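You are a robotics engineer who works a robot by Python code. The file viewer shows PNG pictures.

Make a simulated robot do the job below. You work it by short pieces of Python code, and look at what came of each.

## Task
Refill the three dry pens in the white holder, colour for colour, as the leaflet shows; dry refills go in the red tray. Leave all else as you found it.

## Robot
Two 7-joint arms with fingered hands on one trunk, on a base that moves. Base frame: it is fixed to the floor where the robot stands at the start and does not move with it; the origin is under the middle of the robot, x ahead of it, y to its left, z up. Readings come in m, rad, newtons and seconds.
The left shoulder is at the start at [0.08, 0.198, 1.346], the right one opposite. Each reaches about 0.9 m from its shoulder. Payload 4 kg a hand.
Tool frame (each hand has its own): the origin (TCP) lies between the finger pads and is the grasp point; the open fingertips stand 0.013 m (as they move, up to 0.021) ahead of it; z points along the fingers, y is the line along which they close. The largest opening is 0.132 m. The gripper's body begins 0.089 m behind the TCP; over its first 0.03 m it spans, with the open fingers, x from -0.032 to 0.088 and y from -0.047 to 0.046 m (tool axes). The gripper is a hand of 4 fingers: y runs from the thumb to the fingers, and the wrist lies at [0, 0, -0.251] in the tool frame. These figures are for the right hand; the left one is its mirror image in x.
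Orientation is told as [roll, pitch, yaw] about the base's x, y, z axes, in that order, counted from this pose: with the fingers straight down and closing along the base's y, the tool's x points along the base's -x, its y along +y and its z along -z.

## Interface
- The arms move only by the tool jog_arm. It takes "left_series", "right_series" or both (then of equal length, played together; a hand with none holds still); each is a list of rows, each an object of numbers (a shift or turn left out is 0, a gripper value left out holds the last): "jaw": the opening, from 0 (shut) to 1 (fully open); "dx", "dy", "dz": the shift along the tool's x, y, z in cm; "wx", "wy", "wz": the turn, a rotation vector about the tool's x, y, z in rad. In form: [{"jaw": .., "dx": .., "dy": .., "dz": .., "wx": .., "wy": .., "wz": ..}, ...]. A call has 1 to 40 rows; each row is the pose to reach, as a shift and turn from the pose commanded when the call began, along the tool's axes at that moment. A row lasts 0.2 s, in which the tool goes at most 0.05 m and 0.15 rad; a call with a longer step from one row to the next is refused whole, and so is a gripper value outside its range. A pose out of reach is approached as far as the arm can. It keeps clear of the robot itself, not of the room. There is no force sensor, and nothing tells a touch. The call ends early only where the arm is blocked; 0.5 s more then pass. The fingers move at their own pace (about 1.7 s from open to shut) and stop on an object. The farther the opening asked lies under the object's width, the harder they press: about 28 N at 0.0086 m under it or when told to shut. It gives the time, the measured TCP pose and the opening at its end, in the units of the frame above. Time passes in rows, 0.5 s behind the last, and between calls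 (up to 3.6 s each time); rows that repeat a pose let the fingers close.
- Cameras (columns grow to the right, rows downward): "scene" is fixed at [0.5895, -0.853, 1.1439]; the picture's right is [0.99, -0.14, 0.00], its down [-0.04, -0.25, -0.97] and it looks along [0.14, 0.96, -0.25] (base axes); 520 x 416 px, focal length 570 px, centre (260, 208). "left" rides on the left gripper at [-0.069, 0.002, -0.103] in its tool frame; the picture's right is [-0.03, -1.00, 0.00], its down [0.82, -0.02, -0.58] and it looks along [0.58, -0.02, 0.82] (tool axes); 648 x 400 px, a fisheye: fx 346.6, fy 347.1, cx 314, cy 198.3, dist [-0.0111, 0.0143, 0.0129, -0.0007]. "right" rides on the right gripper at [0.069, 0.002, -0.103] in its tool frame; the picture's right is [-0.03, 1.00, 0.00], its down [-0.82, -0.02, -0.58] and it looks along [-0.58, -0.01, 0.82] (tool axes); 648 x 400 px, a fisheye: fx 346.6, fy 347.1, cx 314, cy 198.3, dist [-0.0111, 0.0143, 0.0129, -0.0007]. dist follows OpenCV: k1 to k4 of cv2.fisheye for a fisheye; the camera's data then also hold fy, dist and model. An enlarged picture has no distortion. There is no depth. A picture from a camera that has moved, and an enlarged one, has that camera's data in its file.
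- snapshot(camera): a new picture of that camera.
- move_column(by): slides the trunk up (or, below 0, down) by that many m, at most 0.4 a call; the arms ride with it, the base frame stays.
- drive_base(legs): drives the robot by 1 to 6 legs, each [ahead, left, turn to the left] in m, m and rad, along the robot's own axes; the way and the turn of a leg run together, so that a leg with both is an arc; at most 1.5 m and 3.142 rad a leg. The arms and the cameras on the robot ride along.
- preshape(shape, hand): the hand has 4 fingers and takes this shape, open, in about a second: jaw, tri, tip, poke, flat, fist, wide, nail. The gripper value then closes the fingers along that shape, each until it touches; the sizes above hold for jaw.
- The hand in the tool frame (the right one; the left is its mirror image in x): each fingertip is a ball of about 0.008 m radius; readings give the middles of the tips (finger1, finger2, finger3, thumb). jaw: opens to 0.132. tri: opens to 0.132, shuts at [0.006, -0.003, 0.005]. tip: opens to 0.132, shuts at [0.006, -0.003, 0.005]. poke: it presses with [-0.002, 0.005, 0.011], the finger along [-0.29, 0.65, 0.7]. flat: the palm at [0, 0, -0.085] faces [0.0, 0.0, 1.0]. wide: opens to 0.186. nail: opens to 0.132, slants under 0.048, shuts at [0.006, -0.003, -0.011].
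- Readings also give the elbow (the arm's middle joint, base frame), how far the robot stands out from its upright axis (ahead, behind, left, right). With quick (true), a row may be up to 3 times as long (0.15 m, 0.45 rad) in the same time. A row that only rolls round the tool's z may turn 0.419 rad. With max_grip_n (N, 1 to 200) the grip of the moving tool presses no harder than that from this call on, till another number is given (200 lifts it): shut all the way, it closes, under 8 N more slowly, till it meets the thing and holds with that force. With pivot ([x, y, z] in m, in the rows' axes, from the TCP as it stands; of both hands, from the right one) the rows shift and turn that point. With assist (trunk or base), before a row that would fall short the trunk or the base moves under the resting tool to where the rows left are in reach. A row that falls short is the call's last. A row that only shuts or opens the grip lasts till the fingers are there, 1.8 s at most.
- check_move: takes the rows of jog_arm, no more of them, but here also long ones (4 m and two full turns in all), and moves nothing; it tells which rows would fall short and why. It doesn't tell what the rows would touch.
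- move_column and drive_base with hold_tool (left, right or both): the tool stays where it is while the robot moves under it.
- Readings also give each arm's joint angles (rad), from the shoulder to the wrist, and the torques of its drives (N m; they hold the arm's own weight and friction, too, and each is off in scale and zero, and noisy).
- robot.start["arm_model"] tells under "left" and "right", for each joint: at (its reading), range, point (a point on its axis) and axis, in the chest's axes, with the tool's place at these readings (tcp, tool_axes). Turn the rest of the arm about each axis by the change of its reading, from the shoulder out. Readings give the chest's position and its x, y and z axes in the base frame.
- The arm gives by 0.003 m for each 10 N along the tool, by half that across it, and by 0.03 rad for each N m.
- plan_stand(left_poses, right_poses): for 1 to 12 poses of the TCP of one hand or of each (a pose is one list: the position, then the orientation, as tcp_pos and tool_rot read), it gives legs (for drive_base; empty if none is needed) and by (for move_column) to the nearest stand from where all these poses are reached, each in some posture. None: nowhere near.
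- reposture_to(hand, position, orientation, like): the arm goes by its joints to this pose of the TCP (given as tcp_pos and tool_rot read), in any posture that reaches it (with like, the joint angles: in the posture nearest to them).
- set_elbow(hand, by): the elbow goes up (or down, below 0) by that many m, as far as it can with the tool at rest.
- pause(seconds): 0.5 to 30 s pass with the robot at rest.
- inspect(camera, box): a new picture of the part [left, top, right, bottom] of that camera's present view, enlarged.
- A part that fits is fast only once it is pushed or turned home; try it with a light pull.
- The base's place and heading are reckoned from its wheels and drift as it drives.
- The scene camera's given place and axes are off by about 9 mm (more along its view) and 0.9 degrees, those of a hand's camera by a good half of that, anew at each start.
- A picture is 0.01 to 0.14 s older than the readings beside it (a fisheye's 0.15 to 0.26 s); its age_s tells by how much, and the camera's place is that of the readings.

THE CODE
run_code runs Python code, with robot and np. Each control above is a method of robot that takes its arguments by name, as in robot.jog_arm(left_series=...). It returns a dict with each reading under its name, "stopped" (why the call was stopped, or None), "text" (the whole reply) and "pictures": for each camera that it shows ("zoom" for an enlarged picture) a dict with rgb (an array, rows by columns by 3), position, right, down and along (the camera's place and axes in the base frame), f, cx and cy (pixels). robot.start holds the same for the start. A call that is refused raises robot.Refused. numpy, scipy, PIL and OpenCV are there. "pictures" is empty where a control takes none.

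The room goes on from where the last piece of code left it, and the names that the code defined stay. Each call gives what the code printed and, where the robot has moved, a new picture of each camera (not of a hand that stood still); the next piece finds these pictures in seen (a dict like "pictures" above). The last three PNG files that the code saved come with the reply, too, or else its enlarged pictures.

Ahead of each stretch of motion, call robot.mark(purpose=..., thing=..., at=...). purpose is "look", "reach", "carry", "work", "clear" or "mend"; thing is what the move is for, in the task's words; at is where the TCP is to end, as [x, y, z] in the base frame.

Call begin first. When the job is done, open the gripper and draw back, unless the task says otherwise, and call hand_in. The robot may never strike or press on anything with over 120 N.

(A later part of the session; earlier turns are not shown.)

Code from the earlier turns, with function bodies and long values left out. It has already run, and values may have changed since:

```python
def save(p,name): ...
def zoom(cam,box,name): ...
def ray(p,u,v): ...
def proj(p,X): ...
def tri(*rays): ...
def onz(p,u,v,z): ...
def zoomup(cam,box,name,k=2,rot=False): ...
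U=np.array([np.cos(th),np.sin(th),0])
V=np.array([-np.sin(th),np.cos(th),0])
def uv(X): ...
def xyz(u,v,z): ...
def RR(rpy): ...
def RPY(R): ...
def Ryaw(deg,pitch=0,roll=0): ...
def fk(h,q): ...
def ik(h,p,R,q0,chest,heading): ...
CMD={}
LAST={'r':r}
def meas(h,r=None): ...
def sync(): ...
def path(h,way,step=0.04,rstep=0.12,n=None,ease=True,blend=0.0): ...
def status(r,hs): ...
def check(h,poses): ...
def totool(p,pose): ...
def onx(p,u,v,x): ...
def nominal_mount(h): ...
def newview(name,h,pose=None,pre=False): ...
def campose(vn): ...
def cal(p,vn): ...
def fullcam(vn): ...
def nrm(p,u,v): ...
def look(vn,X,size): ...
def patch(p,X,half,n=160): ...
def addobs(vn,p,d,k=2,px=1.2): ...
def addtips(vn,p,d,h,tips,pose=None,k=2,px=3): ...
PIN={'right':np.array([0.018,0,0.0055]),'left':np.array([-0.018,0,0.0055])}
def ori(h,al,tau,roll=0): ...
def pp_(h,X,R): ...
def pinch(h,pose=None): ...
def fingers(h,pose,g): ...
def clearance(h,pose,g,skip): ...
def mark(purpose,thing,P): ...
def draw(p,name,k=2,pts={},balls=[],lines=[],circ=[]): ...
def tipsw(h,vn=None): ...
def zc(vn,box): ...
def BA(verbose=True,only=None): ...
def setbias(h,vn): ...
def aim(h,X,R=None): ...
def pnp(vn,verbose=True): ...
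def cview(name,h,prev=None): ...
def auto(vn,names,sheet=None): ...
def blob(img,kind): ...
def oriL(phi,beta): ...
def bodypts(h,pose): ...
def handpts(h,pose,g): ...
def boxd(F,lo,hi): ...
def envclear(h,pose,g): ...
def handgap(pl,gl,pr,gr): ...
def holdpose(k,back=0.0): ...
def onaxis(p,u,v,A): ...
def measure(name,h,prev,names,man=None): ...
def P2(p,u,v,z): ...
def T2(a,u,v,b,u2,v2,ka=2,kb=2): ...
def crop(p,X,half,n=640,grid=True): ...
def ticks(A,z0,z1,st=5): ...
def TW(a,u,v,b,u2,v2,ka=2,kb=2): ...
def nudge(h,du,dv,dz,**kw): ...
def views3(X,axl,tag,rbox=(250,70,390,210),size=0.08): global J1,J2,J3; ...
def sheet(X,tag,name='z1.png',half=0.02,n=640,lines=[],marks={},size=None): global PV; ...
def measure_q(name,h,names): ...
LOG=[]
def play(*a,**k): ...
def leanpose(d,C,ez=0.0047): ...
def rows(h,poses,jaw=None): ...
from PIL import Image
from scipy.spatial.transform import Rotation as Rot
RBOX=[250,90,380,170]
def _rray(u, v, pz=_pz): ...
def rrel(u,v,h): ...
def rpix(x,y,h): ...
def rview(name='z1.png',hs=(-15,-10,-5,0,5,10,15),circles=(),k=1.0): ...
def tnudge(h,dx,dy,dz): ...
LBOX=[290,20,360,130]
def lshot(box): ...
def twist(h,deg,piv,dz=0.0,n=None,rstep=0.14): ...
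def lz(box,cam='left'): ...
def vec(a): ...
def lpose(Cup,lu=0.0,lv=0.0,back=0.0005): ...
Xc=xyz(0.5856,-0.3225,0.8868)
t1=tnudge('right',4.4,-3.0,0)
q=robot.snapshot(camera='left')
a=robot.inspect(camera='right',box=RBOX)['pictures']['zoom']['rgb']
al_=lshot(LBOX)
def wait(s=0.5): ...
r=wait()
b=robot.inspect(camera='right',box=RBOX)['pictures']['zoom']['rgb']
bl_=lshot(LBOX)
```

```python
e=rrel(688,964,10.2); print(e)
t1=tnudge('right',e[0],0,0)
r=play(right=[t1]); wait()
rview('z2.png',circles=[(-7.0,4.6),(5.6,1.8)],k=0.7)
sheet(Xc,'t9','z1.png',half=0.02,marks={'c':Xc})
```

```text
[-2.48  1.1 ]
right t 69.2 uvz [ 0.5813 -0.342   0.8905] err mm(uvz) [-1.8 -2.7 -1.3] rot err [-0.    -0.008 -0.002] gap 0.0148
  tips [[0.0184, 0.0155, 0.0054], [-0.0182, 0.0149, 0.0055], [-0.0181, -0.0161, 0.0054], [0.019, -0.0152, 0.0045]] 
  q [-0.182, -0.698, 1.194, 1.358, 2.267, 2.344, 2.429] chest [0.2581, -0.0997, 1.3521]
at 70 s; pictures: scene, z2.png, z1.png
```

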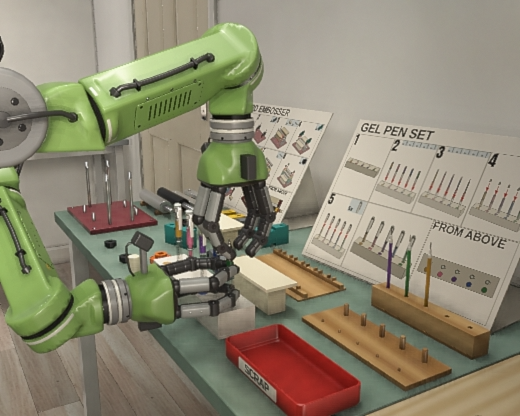

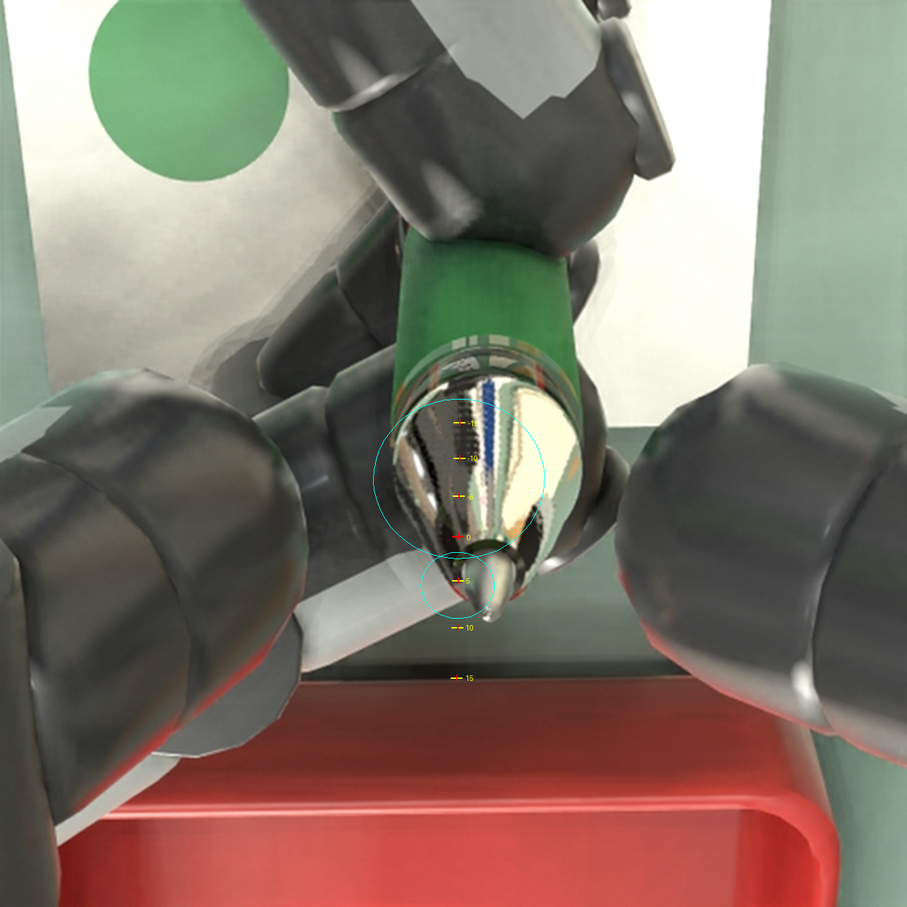

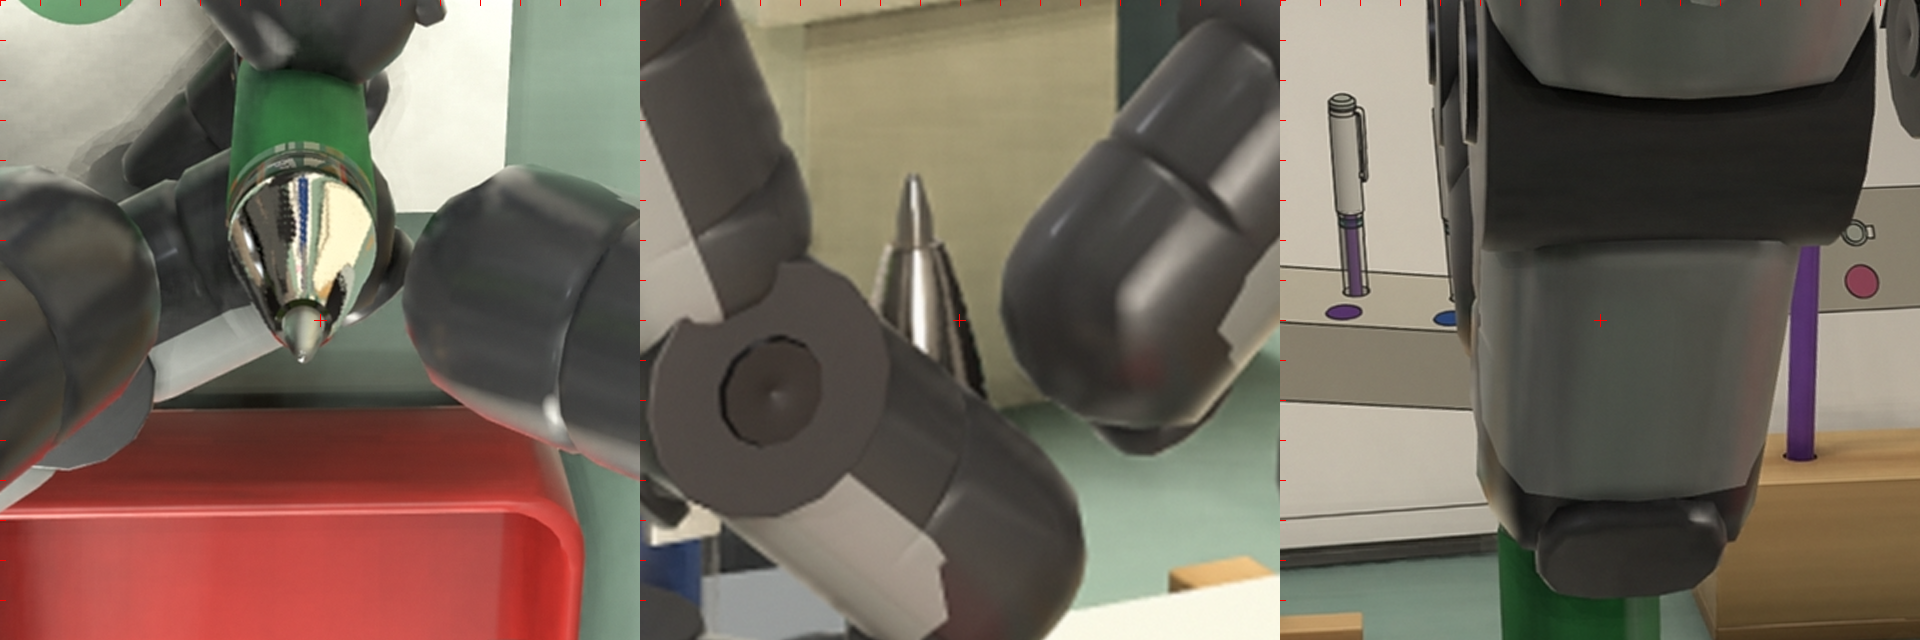

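```python
t1=tnudge('right',0.7,0,0)
mark('work','cone of the green pen',t1[0]+[0,0,0.004])
r=play(right=[t1,t1],rjaw=[0.115,0],max_grip_n=28,quiet=True); r=wait()
def tq(r): print(round(r['time'],1),'L',r['left_joint torques'],'R',r['right_joint torques'],'gaps',r['left_finger_gap'],r['right_finger_gap'],'z',r['left_tcp_pos'][2],r['right_tcp_pos'][2],'tips',r['right_fingertips'][0],r['right_fingertips'][3])
tq(r)
ims=[rview(None,k=0.5)]; ls=[Image.fromarray(lshot([280,60,380,200]))]
rview('z2.png',k=0.7)
sheet(Xc,'t9','z1.png',half=0.02,marks={'c':Xc})
```

```text
71.5 L [-0.2, 6.61, 5.1, 3.91, -0.3, -0.08, 0.03] R [0.93, 2.83, 9.29, 4.62, 0.07, 0.14, 0.17] gaps 0.0065 0.001 z 0.8334 0.8918 tips [0.0173, 0.0083, 0.0046] [0.0192, -0.0073, 0.0045]
at 71 s; pictures: scene, right, z2.png, z1.png
```

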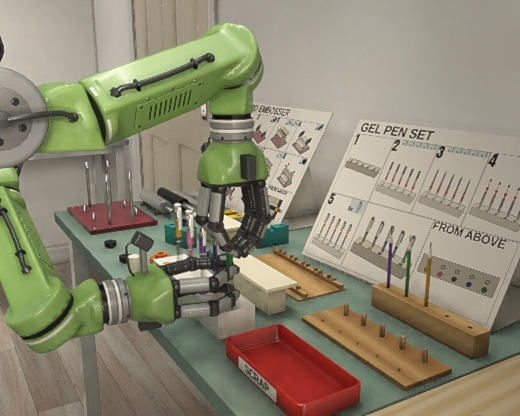

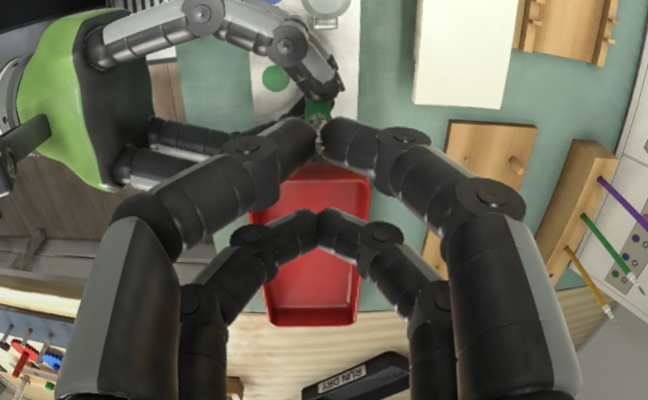

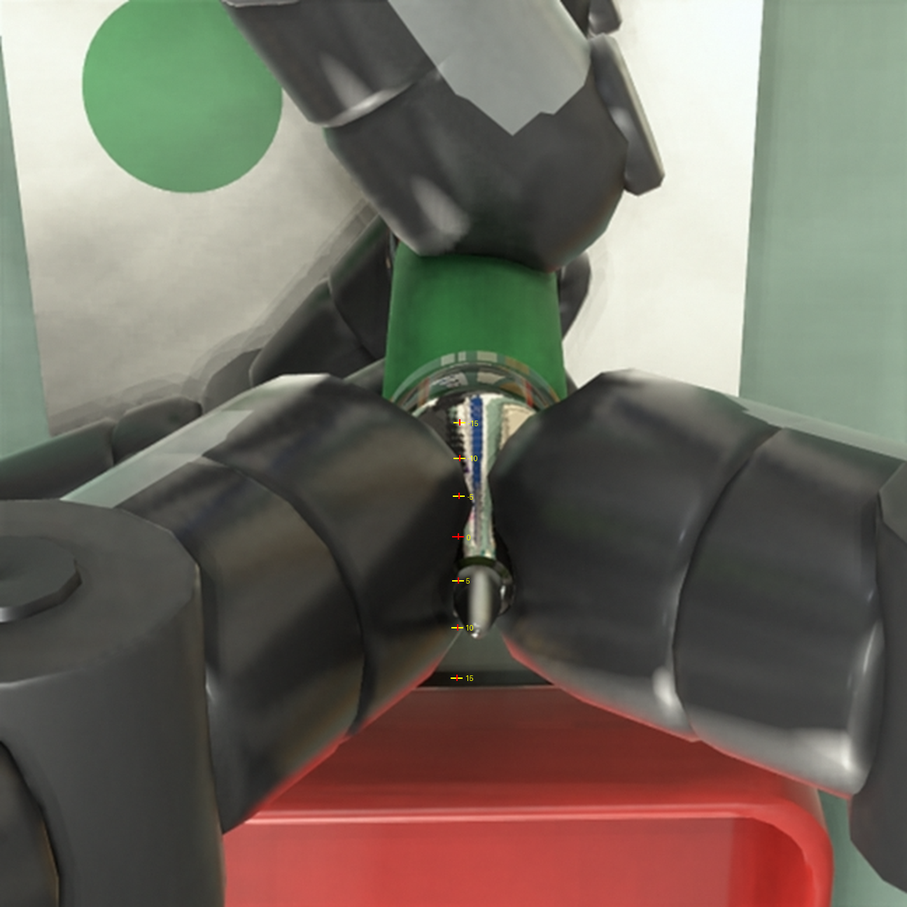

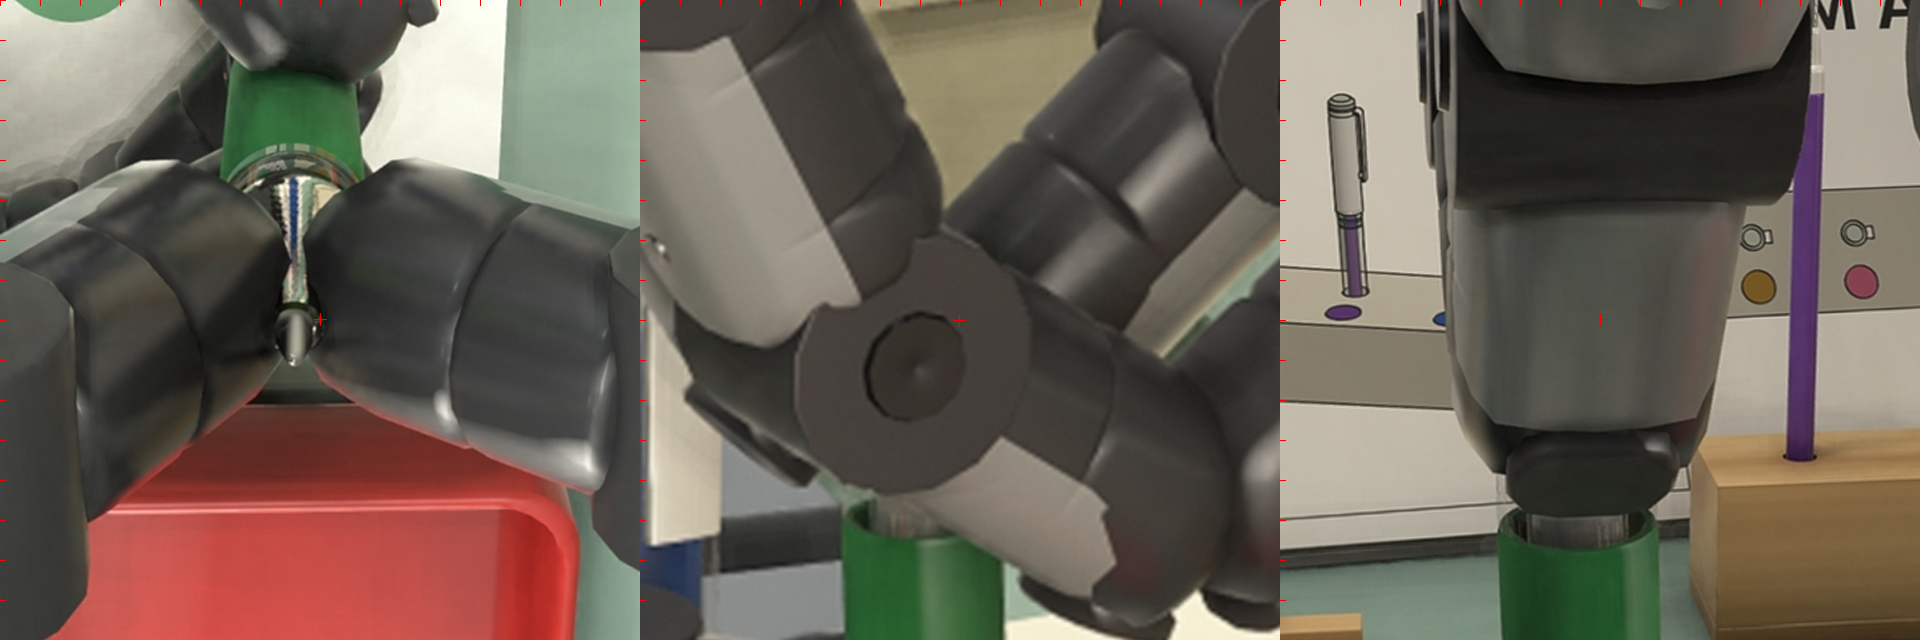

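```python
def up(h,mm): 
    P,R=CMD[h]; return (P+[0,0,mm/1000],R)
SB=[215,235,245,265]
def trio():
    return [rview(None,k=0.4).resize((518,518)),Image.fromarray(lshot([285,60,365,140])).resize((518,518))]
T_=[trio()]
for k in range(2):
    r=play(right=[up('right',1.5)],quiet=True); r=wait(); tq(r); T_.append(trio())
Image.fromarray(np.vstack([np.hstack([np.array(t[0]) for t in T_]),np.hstack([np.array(t[1]) for t in T_])])).save('z1.png')
```

```text
72.6 L [-0.26, 6.73, 5.04, 4.01, -0.23, -0.21, 0.0] R [0.39, 4.2, 10.22, 5.5, 0.25, 0.21, 0.2] gaps 0.0065 0.001 z 0.8336 0.8932 tips [0.0173, 0.0083, 0.0046] [0.0192, -0.0073, 0.0045]
73.7 L [-0.22, 6.83, 5.07, 3.9, -0.35, -0.15, 0.01] R [0.71, 2.81, 8.53, 4.41, 0.13, 0.17, 0.22] gaps 0.0065 0.0004 z 0.8334 0.8954 tips [0.018, 0.0065, 0.0043] [0.0195, -0.0055, 0.0041]
at 74 s; pictures: scene, right, left, z1.png
```

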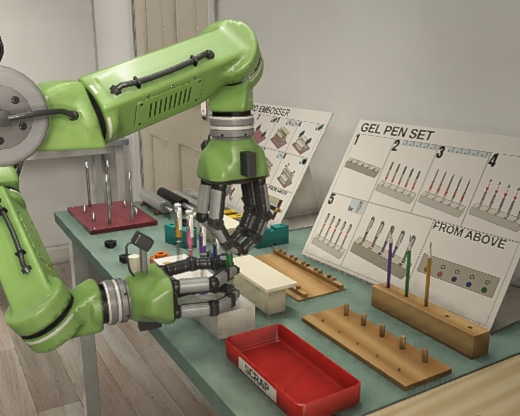

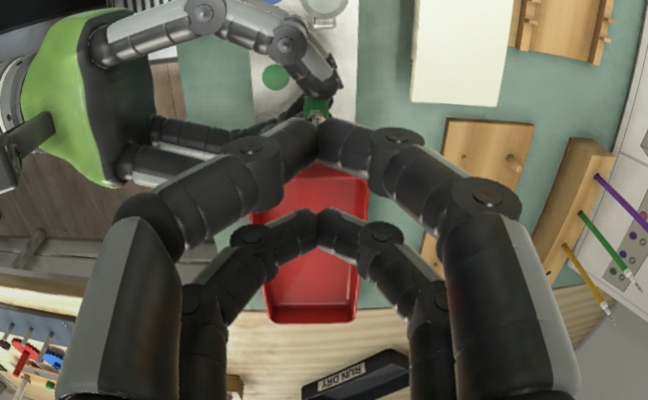

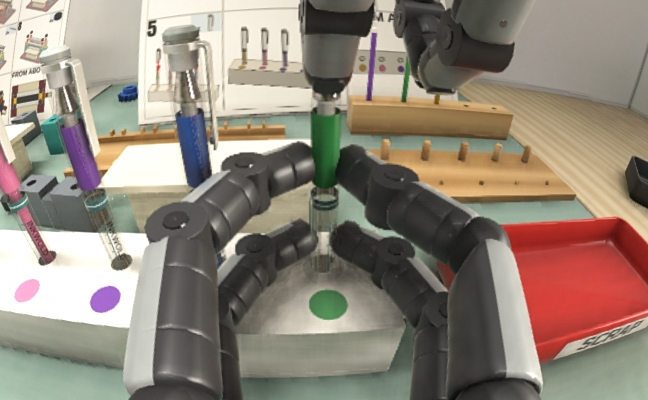

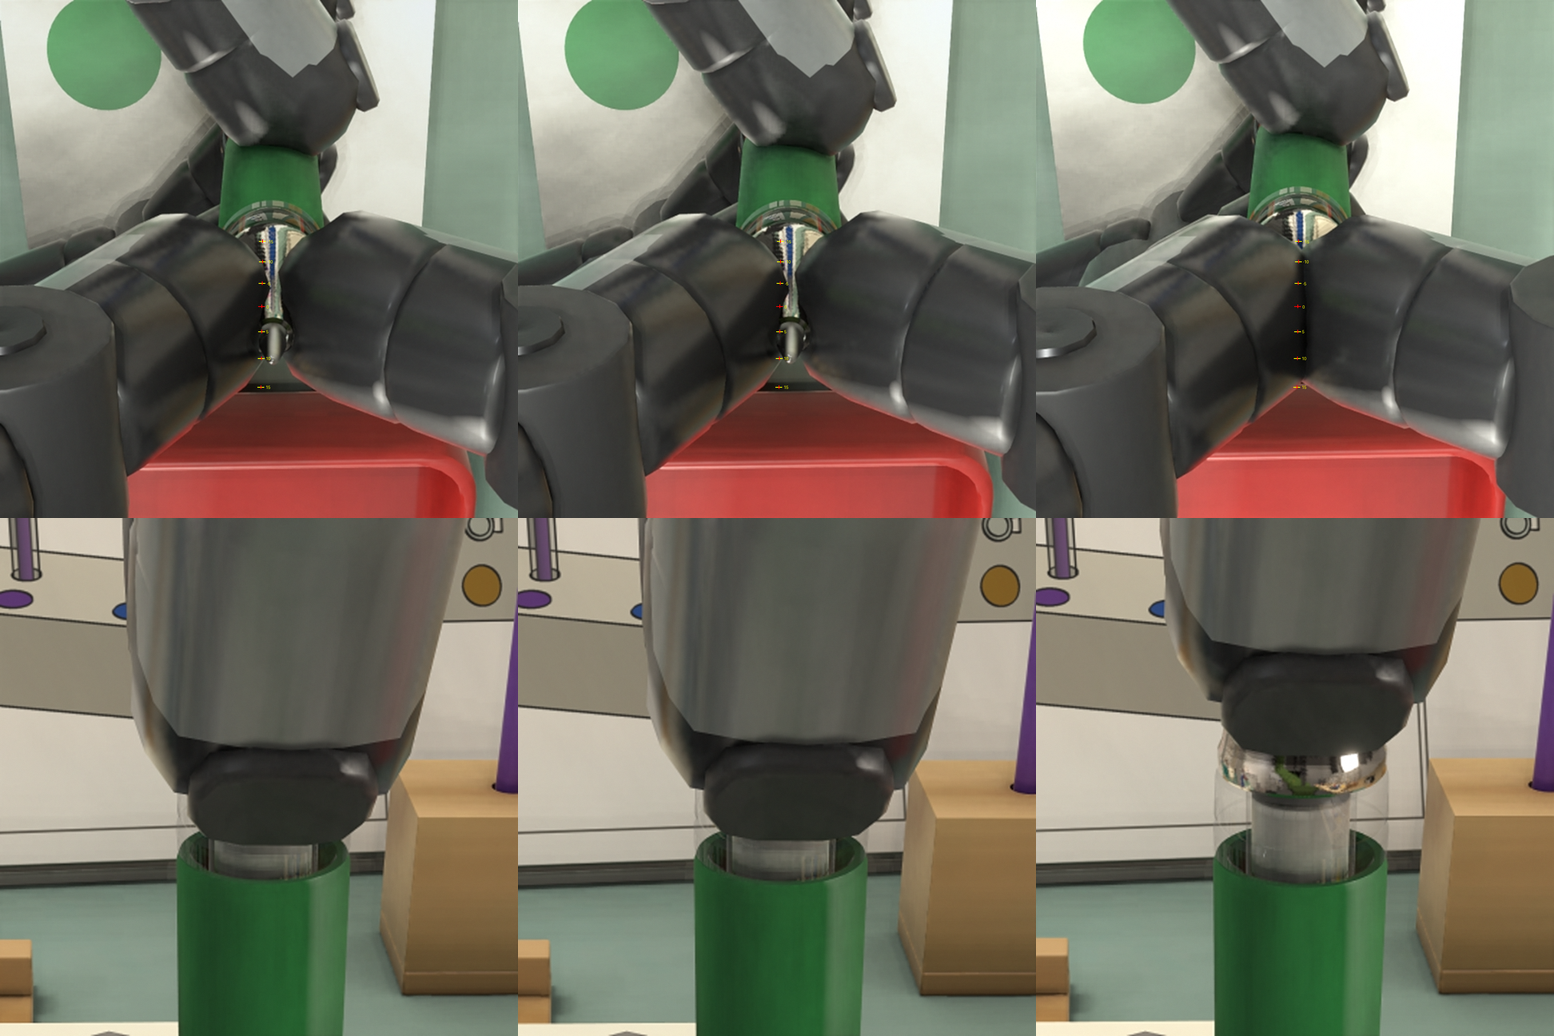

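```python
p=zoomup('scene',[75,150,145,206],'z1.png')
p=zoomup('scene',[395,150,465,206],'z2.png')
p=zoomup('right',[0,280,140,400],'z3.png')
```

```text
at 74 s; pictures: z1.png, z2.png, z3.png
```

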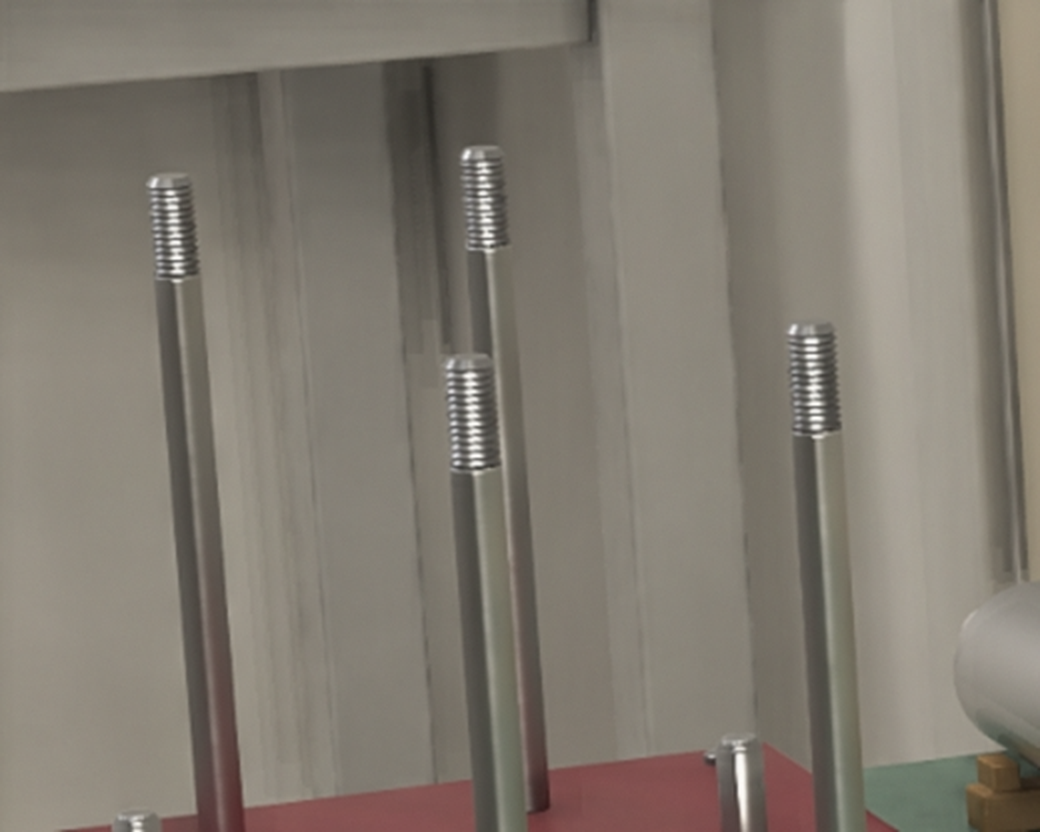

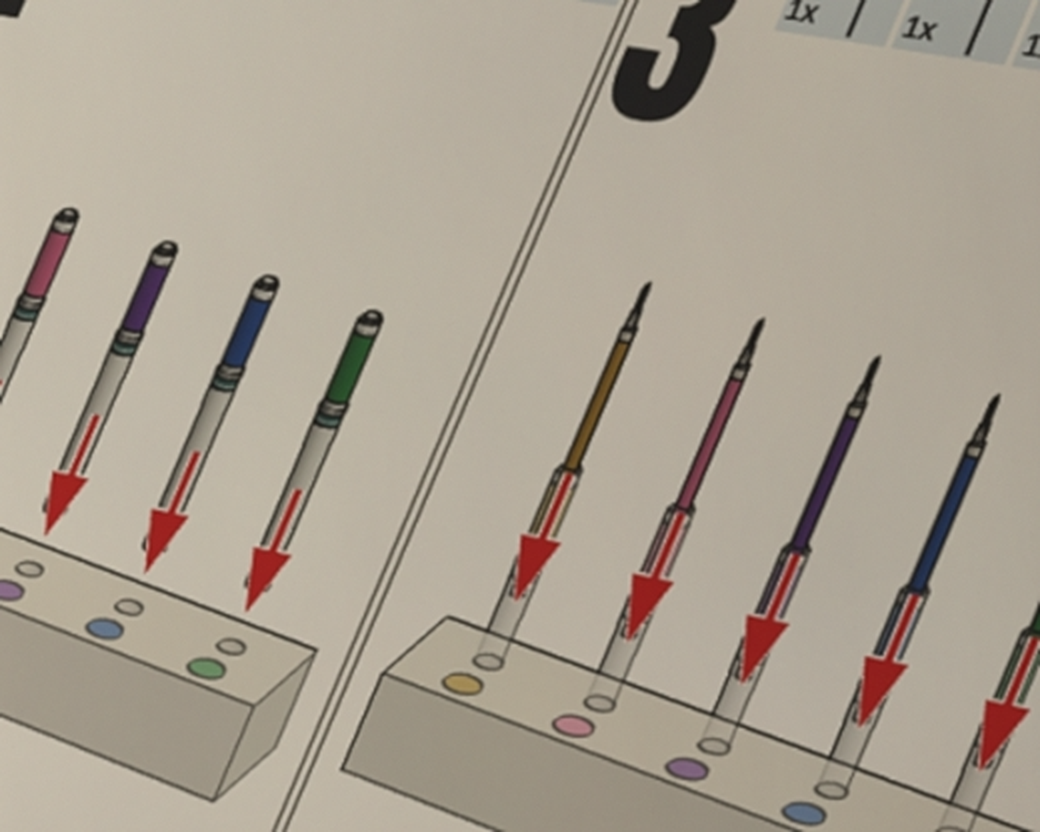

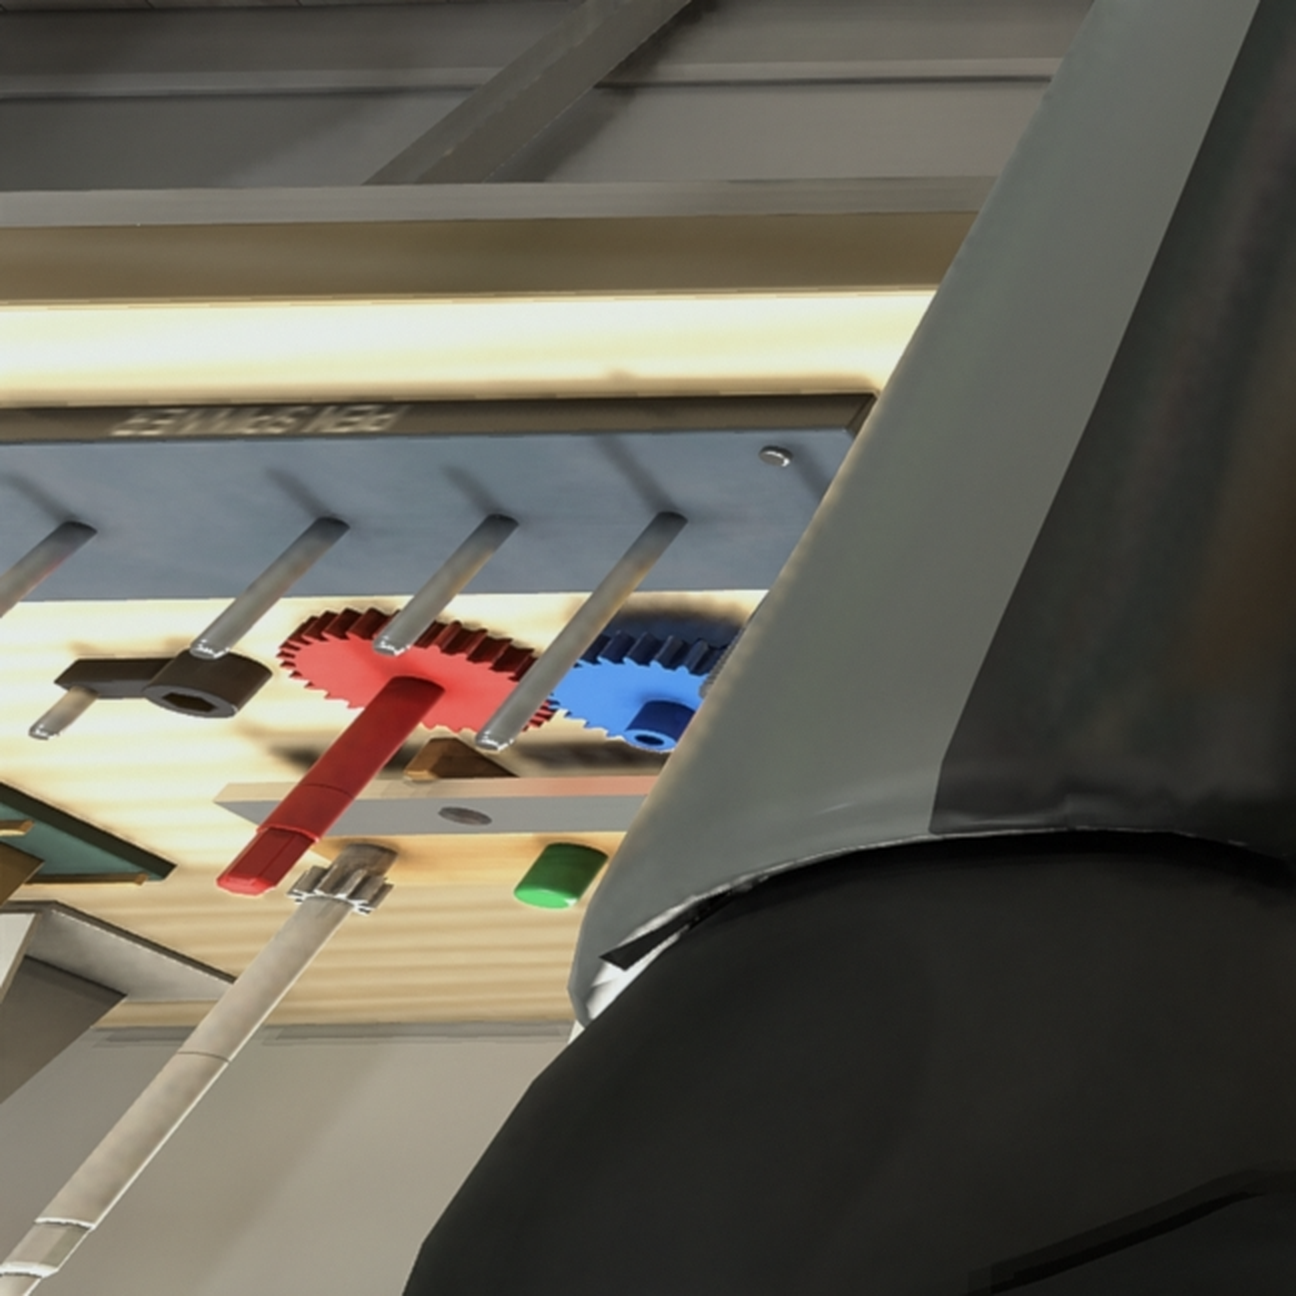

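```python
print(uv(pinch('right')))
P,R=CMD['right']
dz=0.8780-pinch('right')[2]
tg=(P+[0,0,dz]+R@np.array([0,0.0004,0]),R)
mark('reach','cone of the green pen',tg[0])
r=play(right=[(P,R)]+path('right',[tg],n=3),rjaw=0.135); r=wait(); tq(r)
rview('z2.png',hs=(-5,0,5,10,15,20),circles=[(2,4.6),(14,1.8)],k=0.7)
sheet(xyz(0.5829,-0.3213,0.8795),'t9','z1.png',half=0.02,marks={'c':xyz(0.5829,-0.3213,0.8795)})
```

```text
[ 0.5831 -0.3199  0.8898]
right t 75.8 uvz [ 0.582  -0.3395  0.8833] err mm(uvz) [-1.5 -0.9  0.3] rot err [-0.    -0.008 -0.001] gap 0.017
  tips [[0.0177, 0.0168, 0.0054], [-0.0173, 0.016, 0.0049], [-0.0176, -0.0158, 0.005], [0.0184, -0.0171, 0.0051]] 
  q [-0.183, -0.681, 1.159, 1.36, 2.285, 2.316, 2.45] chest [0.2579, -0.0997, 1.3521]
76.3 L [0.17, 7.36, 5.46, 3.93, -0.39, -0.06, 0.05] R [0.82, 3.9, 9.39, 5.22, 0.09, 0.08, 0.19] gaps 0.0062 0.017 z 0.8333 0.883 tips [0.0177, 0.0168, 0.0054] [0.0184, -0.0171, 0.0051]
at 76 s; pictures: scene, right, left, z2.png, z1.png
```

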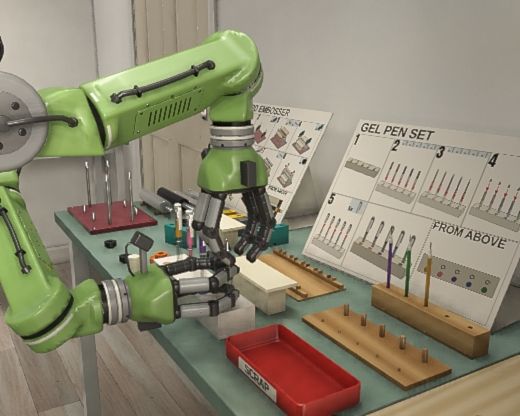

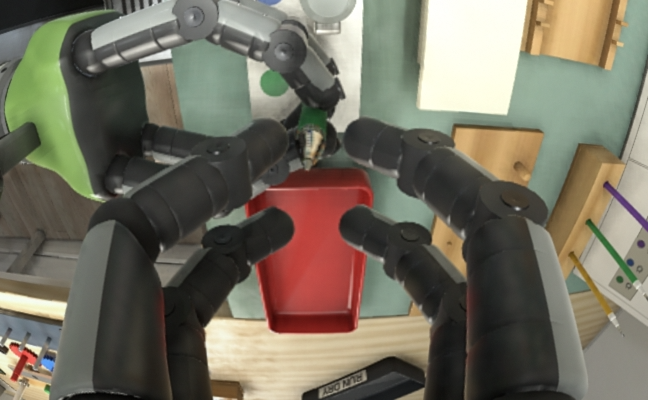

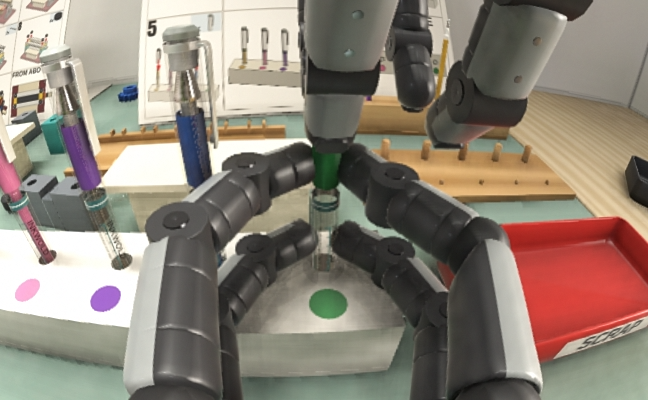

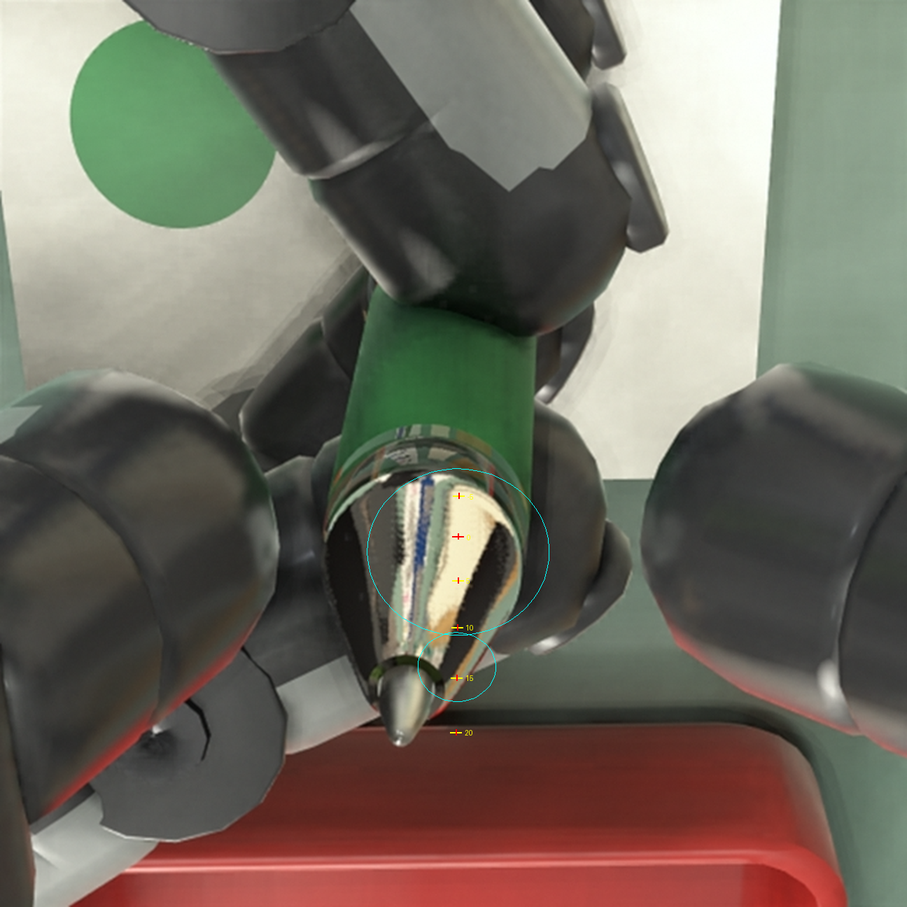

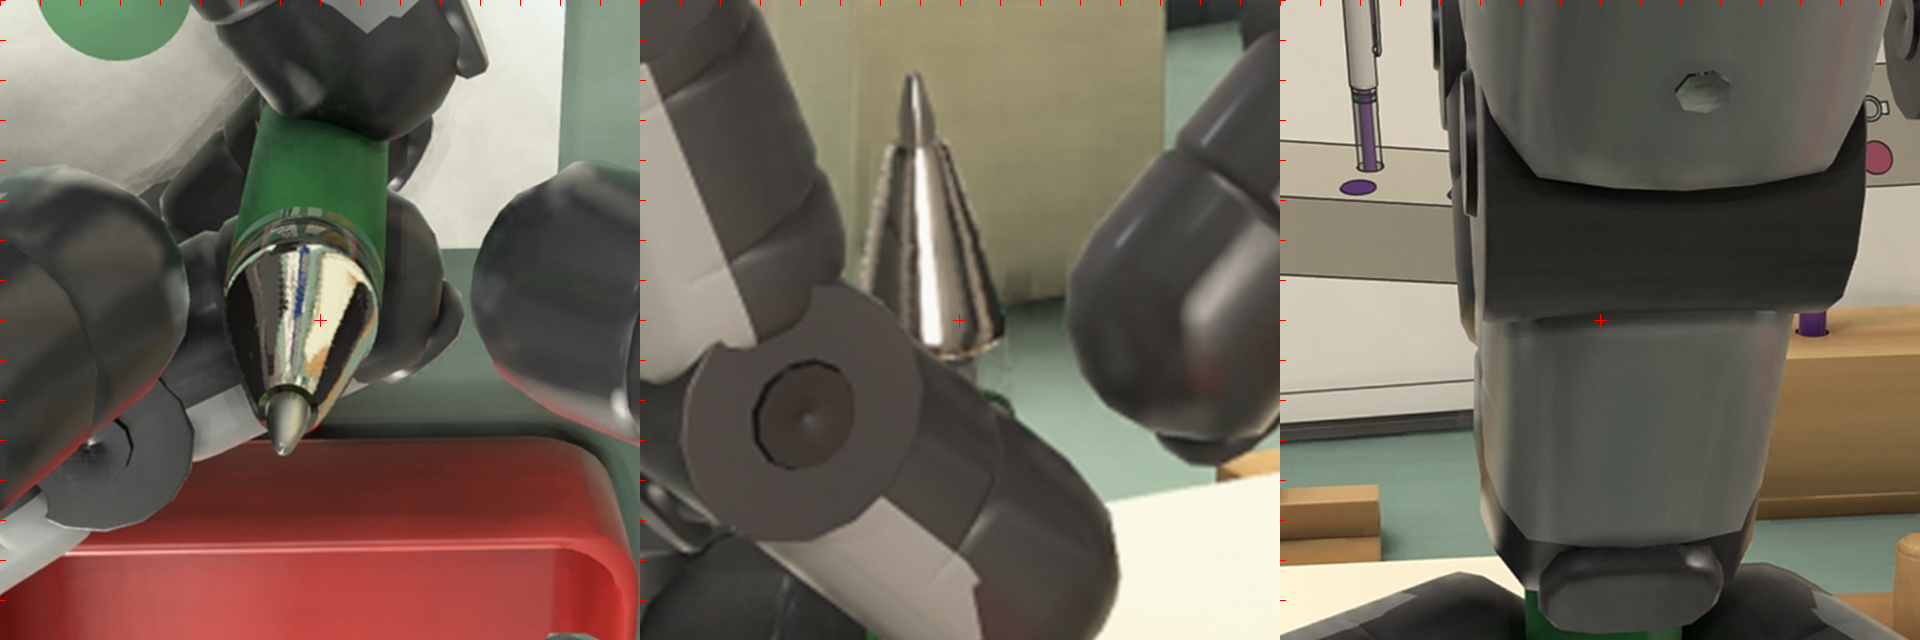

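```python
t1=tnudge('right',-0.9,-1.8,-0.0)
t1=(t1[0]-[0,0,0.0007],t1[1])
mark('work','cone of the green pen',t1[0]+[0,0,0.008])
r=play(right=[t1,t1],rjaw=[0.135,0],max_grip_n=28,quiet=True); r=wait(); tq(r)
def trio():
    return [rview(None,k=0.4,hs=(-5,0,5,10,15,20)).resize((480,480)),Image.fromarray(lshot([275,70,375,200])).resize((480,480))]
T_=[trio()]
for k in range(3):
    r=play(right=[up('right',1.5)],quiet=True); r=wait(); tq(r); T_.append(trio())
def showT(T_,name='z1.png'):
    Image.fromarray(np.vstack([np.hstack([np.array(t[i]) for t in T_]) for i in range(len(T_[0]))])).save(name)
showT(T_)
```

```text
78.0 L [0.05, 6.89, 5.23, 4.09, -0.33, -0.09, 0.03] R [0.69, 4.03, 10.15, 5.77, 0.08, 0.0, 0.2] gaps 0.0061 0.0022 z 0.8333 0.8815 tips [0.0174, 0.0113, 0.0049] [0.0195, -0.0091, 0.0048]
79.9 L [0.44, 6.11, 4.66, 3.21, 0.11, -0.08, 0.08] R [1.1, 5.38, 11.68, 6.75, 0.02, -0.05, 0.21] gaps 0.0066 0.0022 z 0.8353 0.8829 tips [0.0174, 0.0113, 0.0049] [0.0195, -0.0091, 0.0048]
81.0 L [0.52, 5.7, 4.51, 3.08, 0.25, -0.14, 0.12] R [1.18, 5.58, 12.24, 7.22, 0.07, 0.05, 0.2] gaps 0.0067 0.0022 z 0.8354 0.8837 tips [0.0174, 0.0113, 0.0049] [0.0195, -0.0091, 0.0048]
81.9 L [0.29, 5.65, 3.84, 2.47, 0.52, -0.14, 0.14] R [1.4, 6.12, 13.09, 7.61, 0.02, 0.09, 0.18] gaps 0.0067 0.0019 z 0.8359 0.8854 tips [0.0181, 0.0101, 0.0051] [0.0186, -0.0095, 0.0063]
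at 82 s; pictures: scene, right, left, z1.png
```

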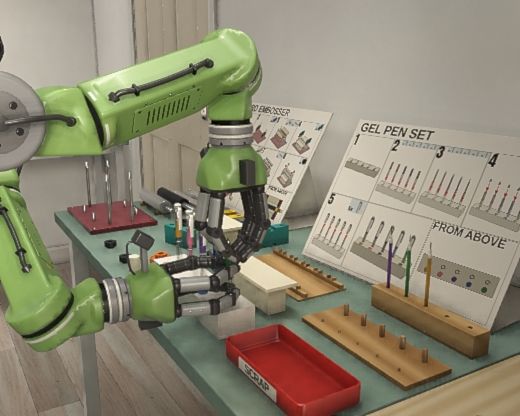

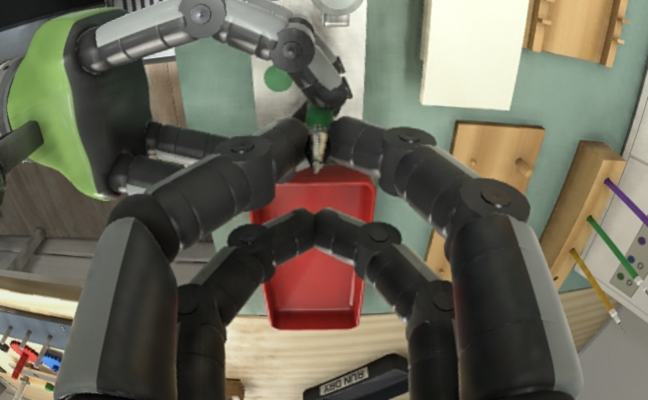

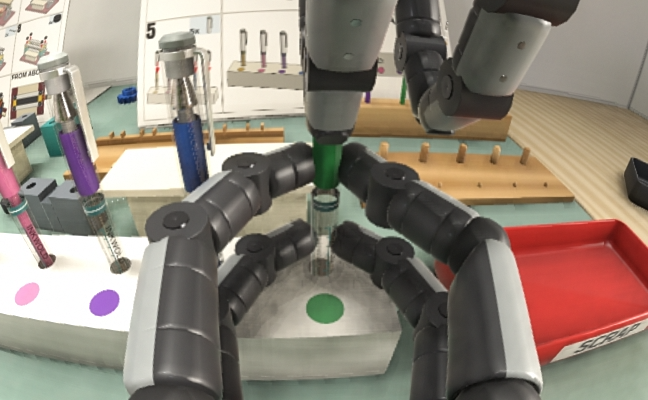

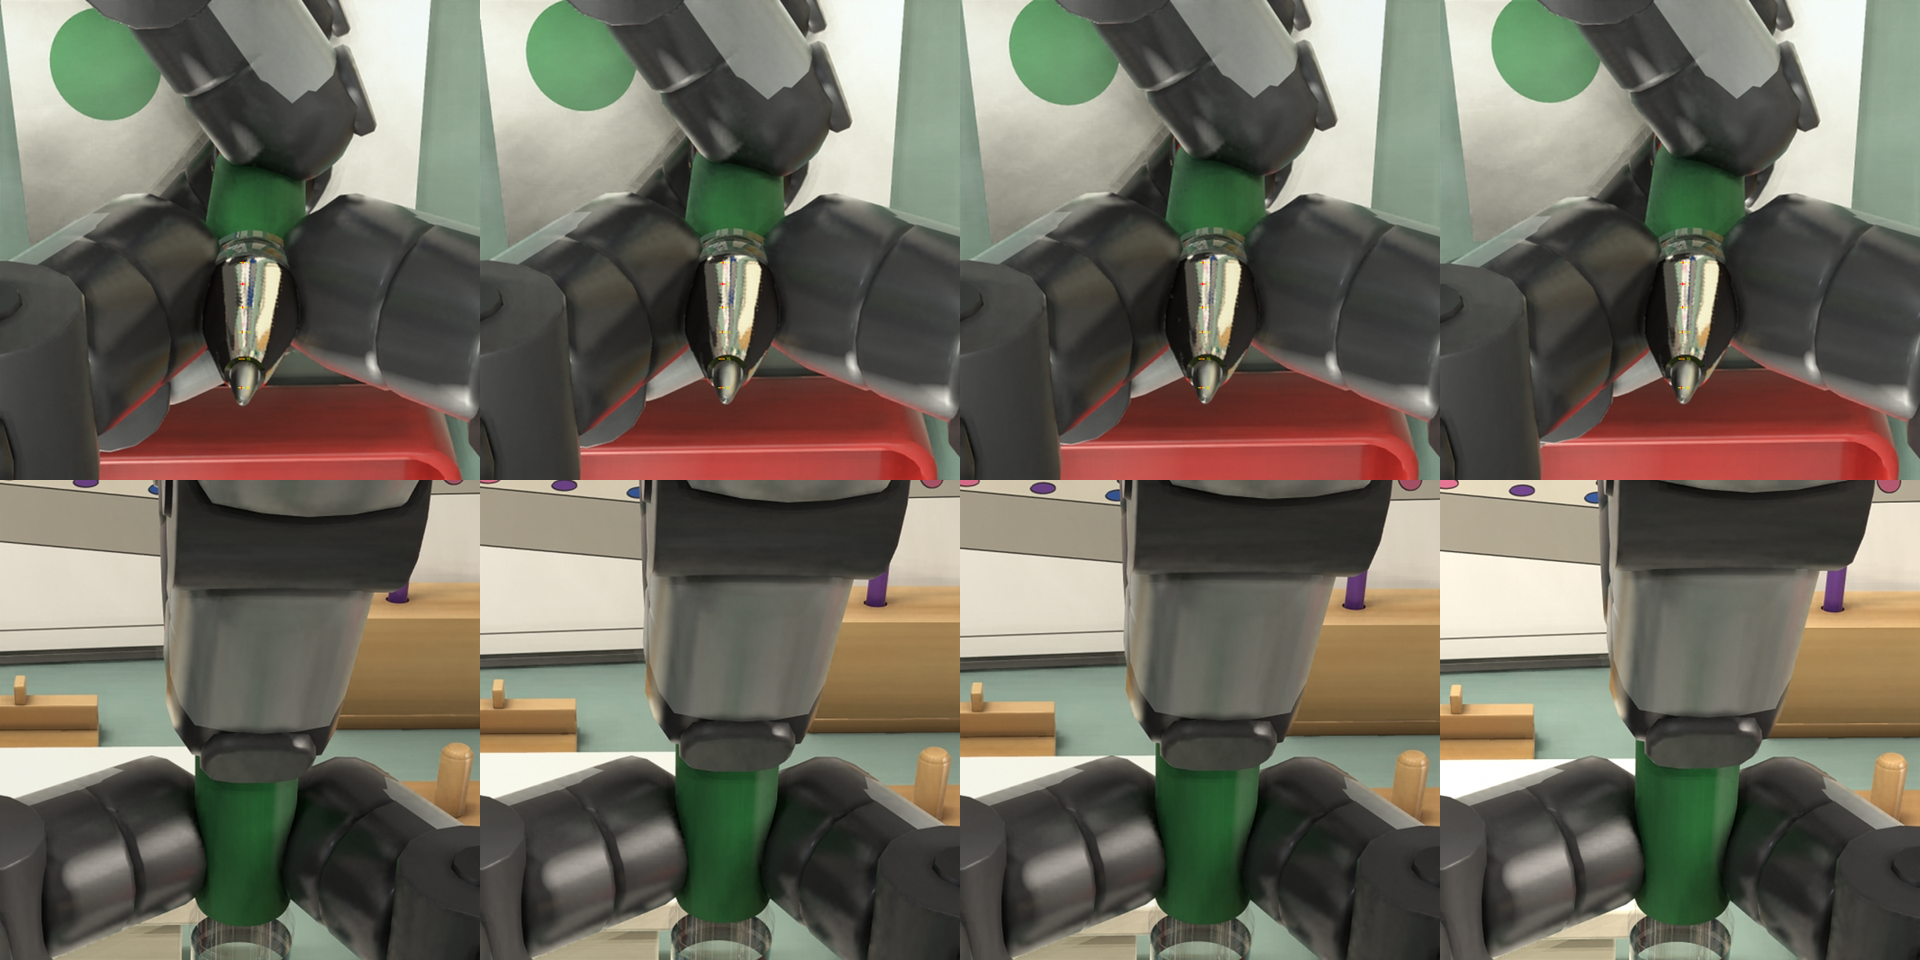

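```python
def jac(h,r):
    m=robot.start['arm_model'][h]; q=np.array(r[h+'_joint angles'])-np.array(m['at'])
    Rm=np.eye(3); t=np.zeros(3); ax_=[]; pt=[]
    for i in range(7):
        a=Rm@np.array(m['axis'][i]); p_=Rm@np.array(m['point'][i])+t; ax_.append(a); pt.append(p_)
        Ri=Rot.from_rotvec(a/np.linalg.norm(a)*q[i]).as_matrix(); Rm=Ri@Rm; t=Ri@(t-p_)+p_
    tcp=Rm@np.array(m['tcp'])+t
    Cx=np.array(r['chest axes']).T
    Rt=Rm@np.array(m['tool_axes']).T
    X=tcp+Rt@PIN[h]
    return np.array([Cx@np.cross(a,X-p_) for a,p_ in zip(ax_,pt)])
SIG=np.array([0.3,0.45,0.45,0.3,0.07,0.08,0.05])
def force(h,r,base):
    "force that the hand exerts (u,v,z), N"
    J=jac(h,r); d=np.array(r[h+'_joint torques'])-np.array(base)
    f=np.linalg.lstsq(J/SIG[:,None],d/SIG,rcond=None)[0]
    return np.round([f@U,f@V,f[2]],1)
print(np.round(jac('right',LOG[-1]),3)); print(np.round(jac('left',LOG[-1]),3))
TB={'right':np.array([0.87,3.8,9.8,5.2,0.1,0.04,0.19]),'left':np.array([0.33,7.3,6.0,4.4,-0.63,-0.09,0.0])}
for l in LOG[-22:]: print(round(l['time'],1),force('left',l,TB['left']),force('right',l,TB['right']))
```

```text
[[ 0.172 -0.258 -0.   ]
 [ 0.406  0.241  0.31 ]
 [ 0.295  0.175  0.417]
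 [ 0.18   0.107  0.308]
 [-0.131  0.211  0.016]
 [-0.202  0.074  0.008]
 [ 0.017  0.007  0.   ]]
[[ 0.198  0.4    0.   ]
 [ 0.245 -0.434  0.368]
 [ 0.162 -0.288  0.357]
 [ 0.084 -0.149  0.294]
 [-0.026  0.135 -0.214]
 [-0.071  0.22   0.011]
 [-0.005  0.017  0.   ]]
65.0 [0.3 0.  0. ] [-1.  -0.5  1.2]
67.2 [-0.9  0.1 -1.4] [ 0.6  0.4 -0.3]
68.1 [-1.6  0.3 -1.9] [0.5 0.2 0.5]
68.6 [-1.2  0.2 -1.7] [-0.3 -0.2  0.4]
69.2 [-1.6  0.1 -1.9] [-0.3 -0.1  0.5]
69.7 [-0.8  0.  -1.9] [-0.  0. -0.]
71.0 [-0.9  0.2 -1.5] [-1.5 -0.5  0. ]
71.5 [-1.8  0.3 -1.6] [-1.  -0.3 -1. ]
72.1 [-1.9  0.1 -1.9] [-1.2 -0.4  1.9]
72.6 [-1.4 -0.3 -2.2] [-0.4  0.6  1.3]
73.2 [-0.6 -0.4 -2. ] [-0.   0.6 -2.1]
73.7 [-1.6 -0.1 -1.6] [-0.7  0.2 -2.3]
75.8 [-0.3  0.1 -1.6] [ 0.9  0.6 -0.2]
76.3 [-0.4  0.2 -1. ] [-0.2 -0.  -0.1]
77.5 [-0.2 -0.  -1. ] [ 0.2  0.2 -0.6]
78.0 [-0.9  0.1 -1.4] [ 0.2 -0.1  1.1]
79.4 [ 0.1  0.2 -3.2] [-0.5 -0.7  5.3]
79.9 [ 0.1  0.3 -3.3] [ 0.3 -0.6  4.7]
80.5 [-0.1  0.4 -4.2] [-0.3 -1.   7.1]
81.0 [ 0.4  0.1 -4.1] [-0.3 -0.6  6.5]
81.4 [-0.  -0.2 -5.4] [-1.2 -0.9  8.5]
81.9 [-0.3  0.1 -5.4] [-0.8 -1.1  8.7]
at 82 s; pictures: none, as the robot has not moved
```

```python
T_=[]; fprev=8.7
for k in range(4):
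    r=play(right=[up('right',1.2)],left=[up('left',-1.3)],quiet=True); r=wait()
    fl,fr=force('left',r,TB['left']),force('right',r,TB['right'])
    print(r['time'],fl,fr,r['left_tcp_pos'][2],r['right_tcp_pos'][2],r['right_fingertips'][0],r['right_fingertips'][3]); T_.append(trio())
    if fr[2]<fprev-1.0: break
    fprev=fr[2]
showT(T_)
```

```text
82.8 [-0.7 -0.7 -6.3] [-0.2 -0.1  9.8] 0.8366 0.8857 [0.0181, 0.0101, 0.0051] [0.0186, -0.0095, 0.0063]
83.9 [-0.2 -0.8 -9.4] [-0.6 -0.2 13.3] 0.8349 0.8854 [0.0181, 0.0101, 0.0051] [0.0186, -0.0095, 0.0063]
84.8 [ -1.3  -0.9 -10.5] [-0.6 -0.5 14.3] 0.8338 0.8846 [0.0181, 0.0101, 0.0051] [0.0186, -0.0095, 0.0063]
85.9 [-21.3  -0.2  -4.5] [-2.3  2.1 -0.5] 0.8293 0.8914 [0.0185, 0.0048, 0.0038] [0.0162, 0.001, -0.0002]
at 86 s; pictures: scene, right, left, z1.png
```

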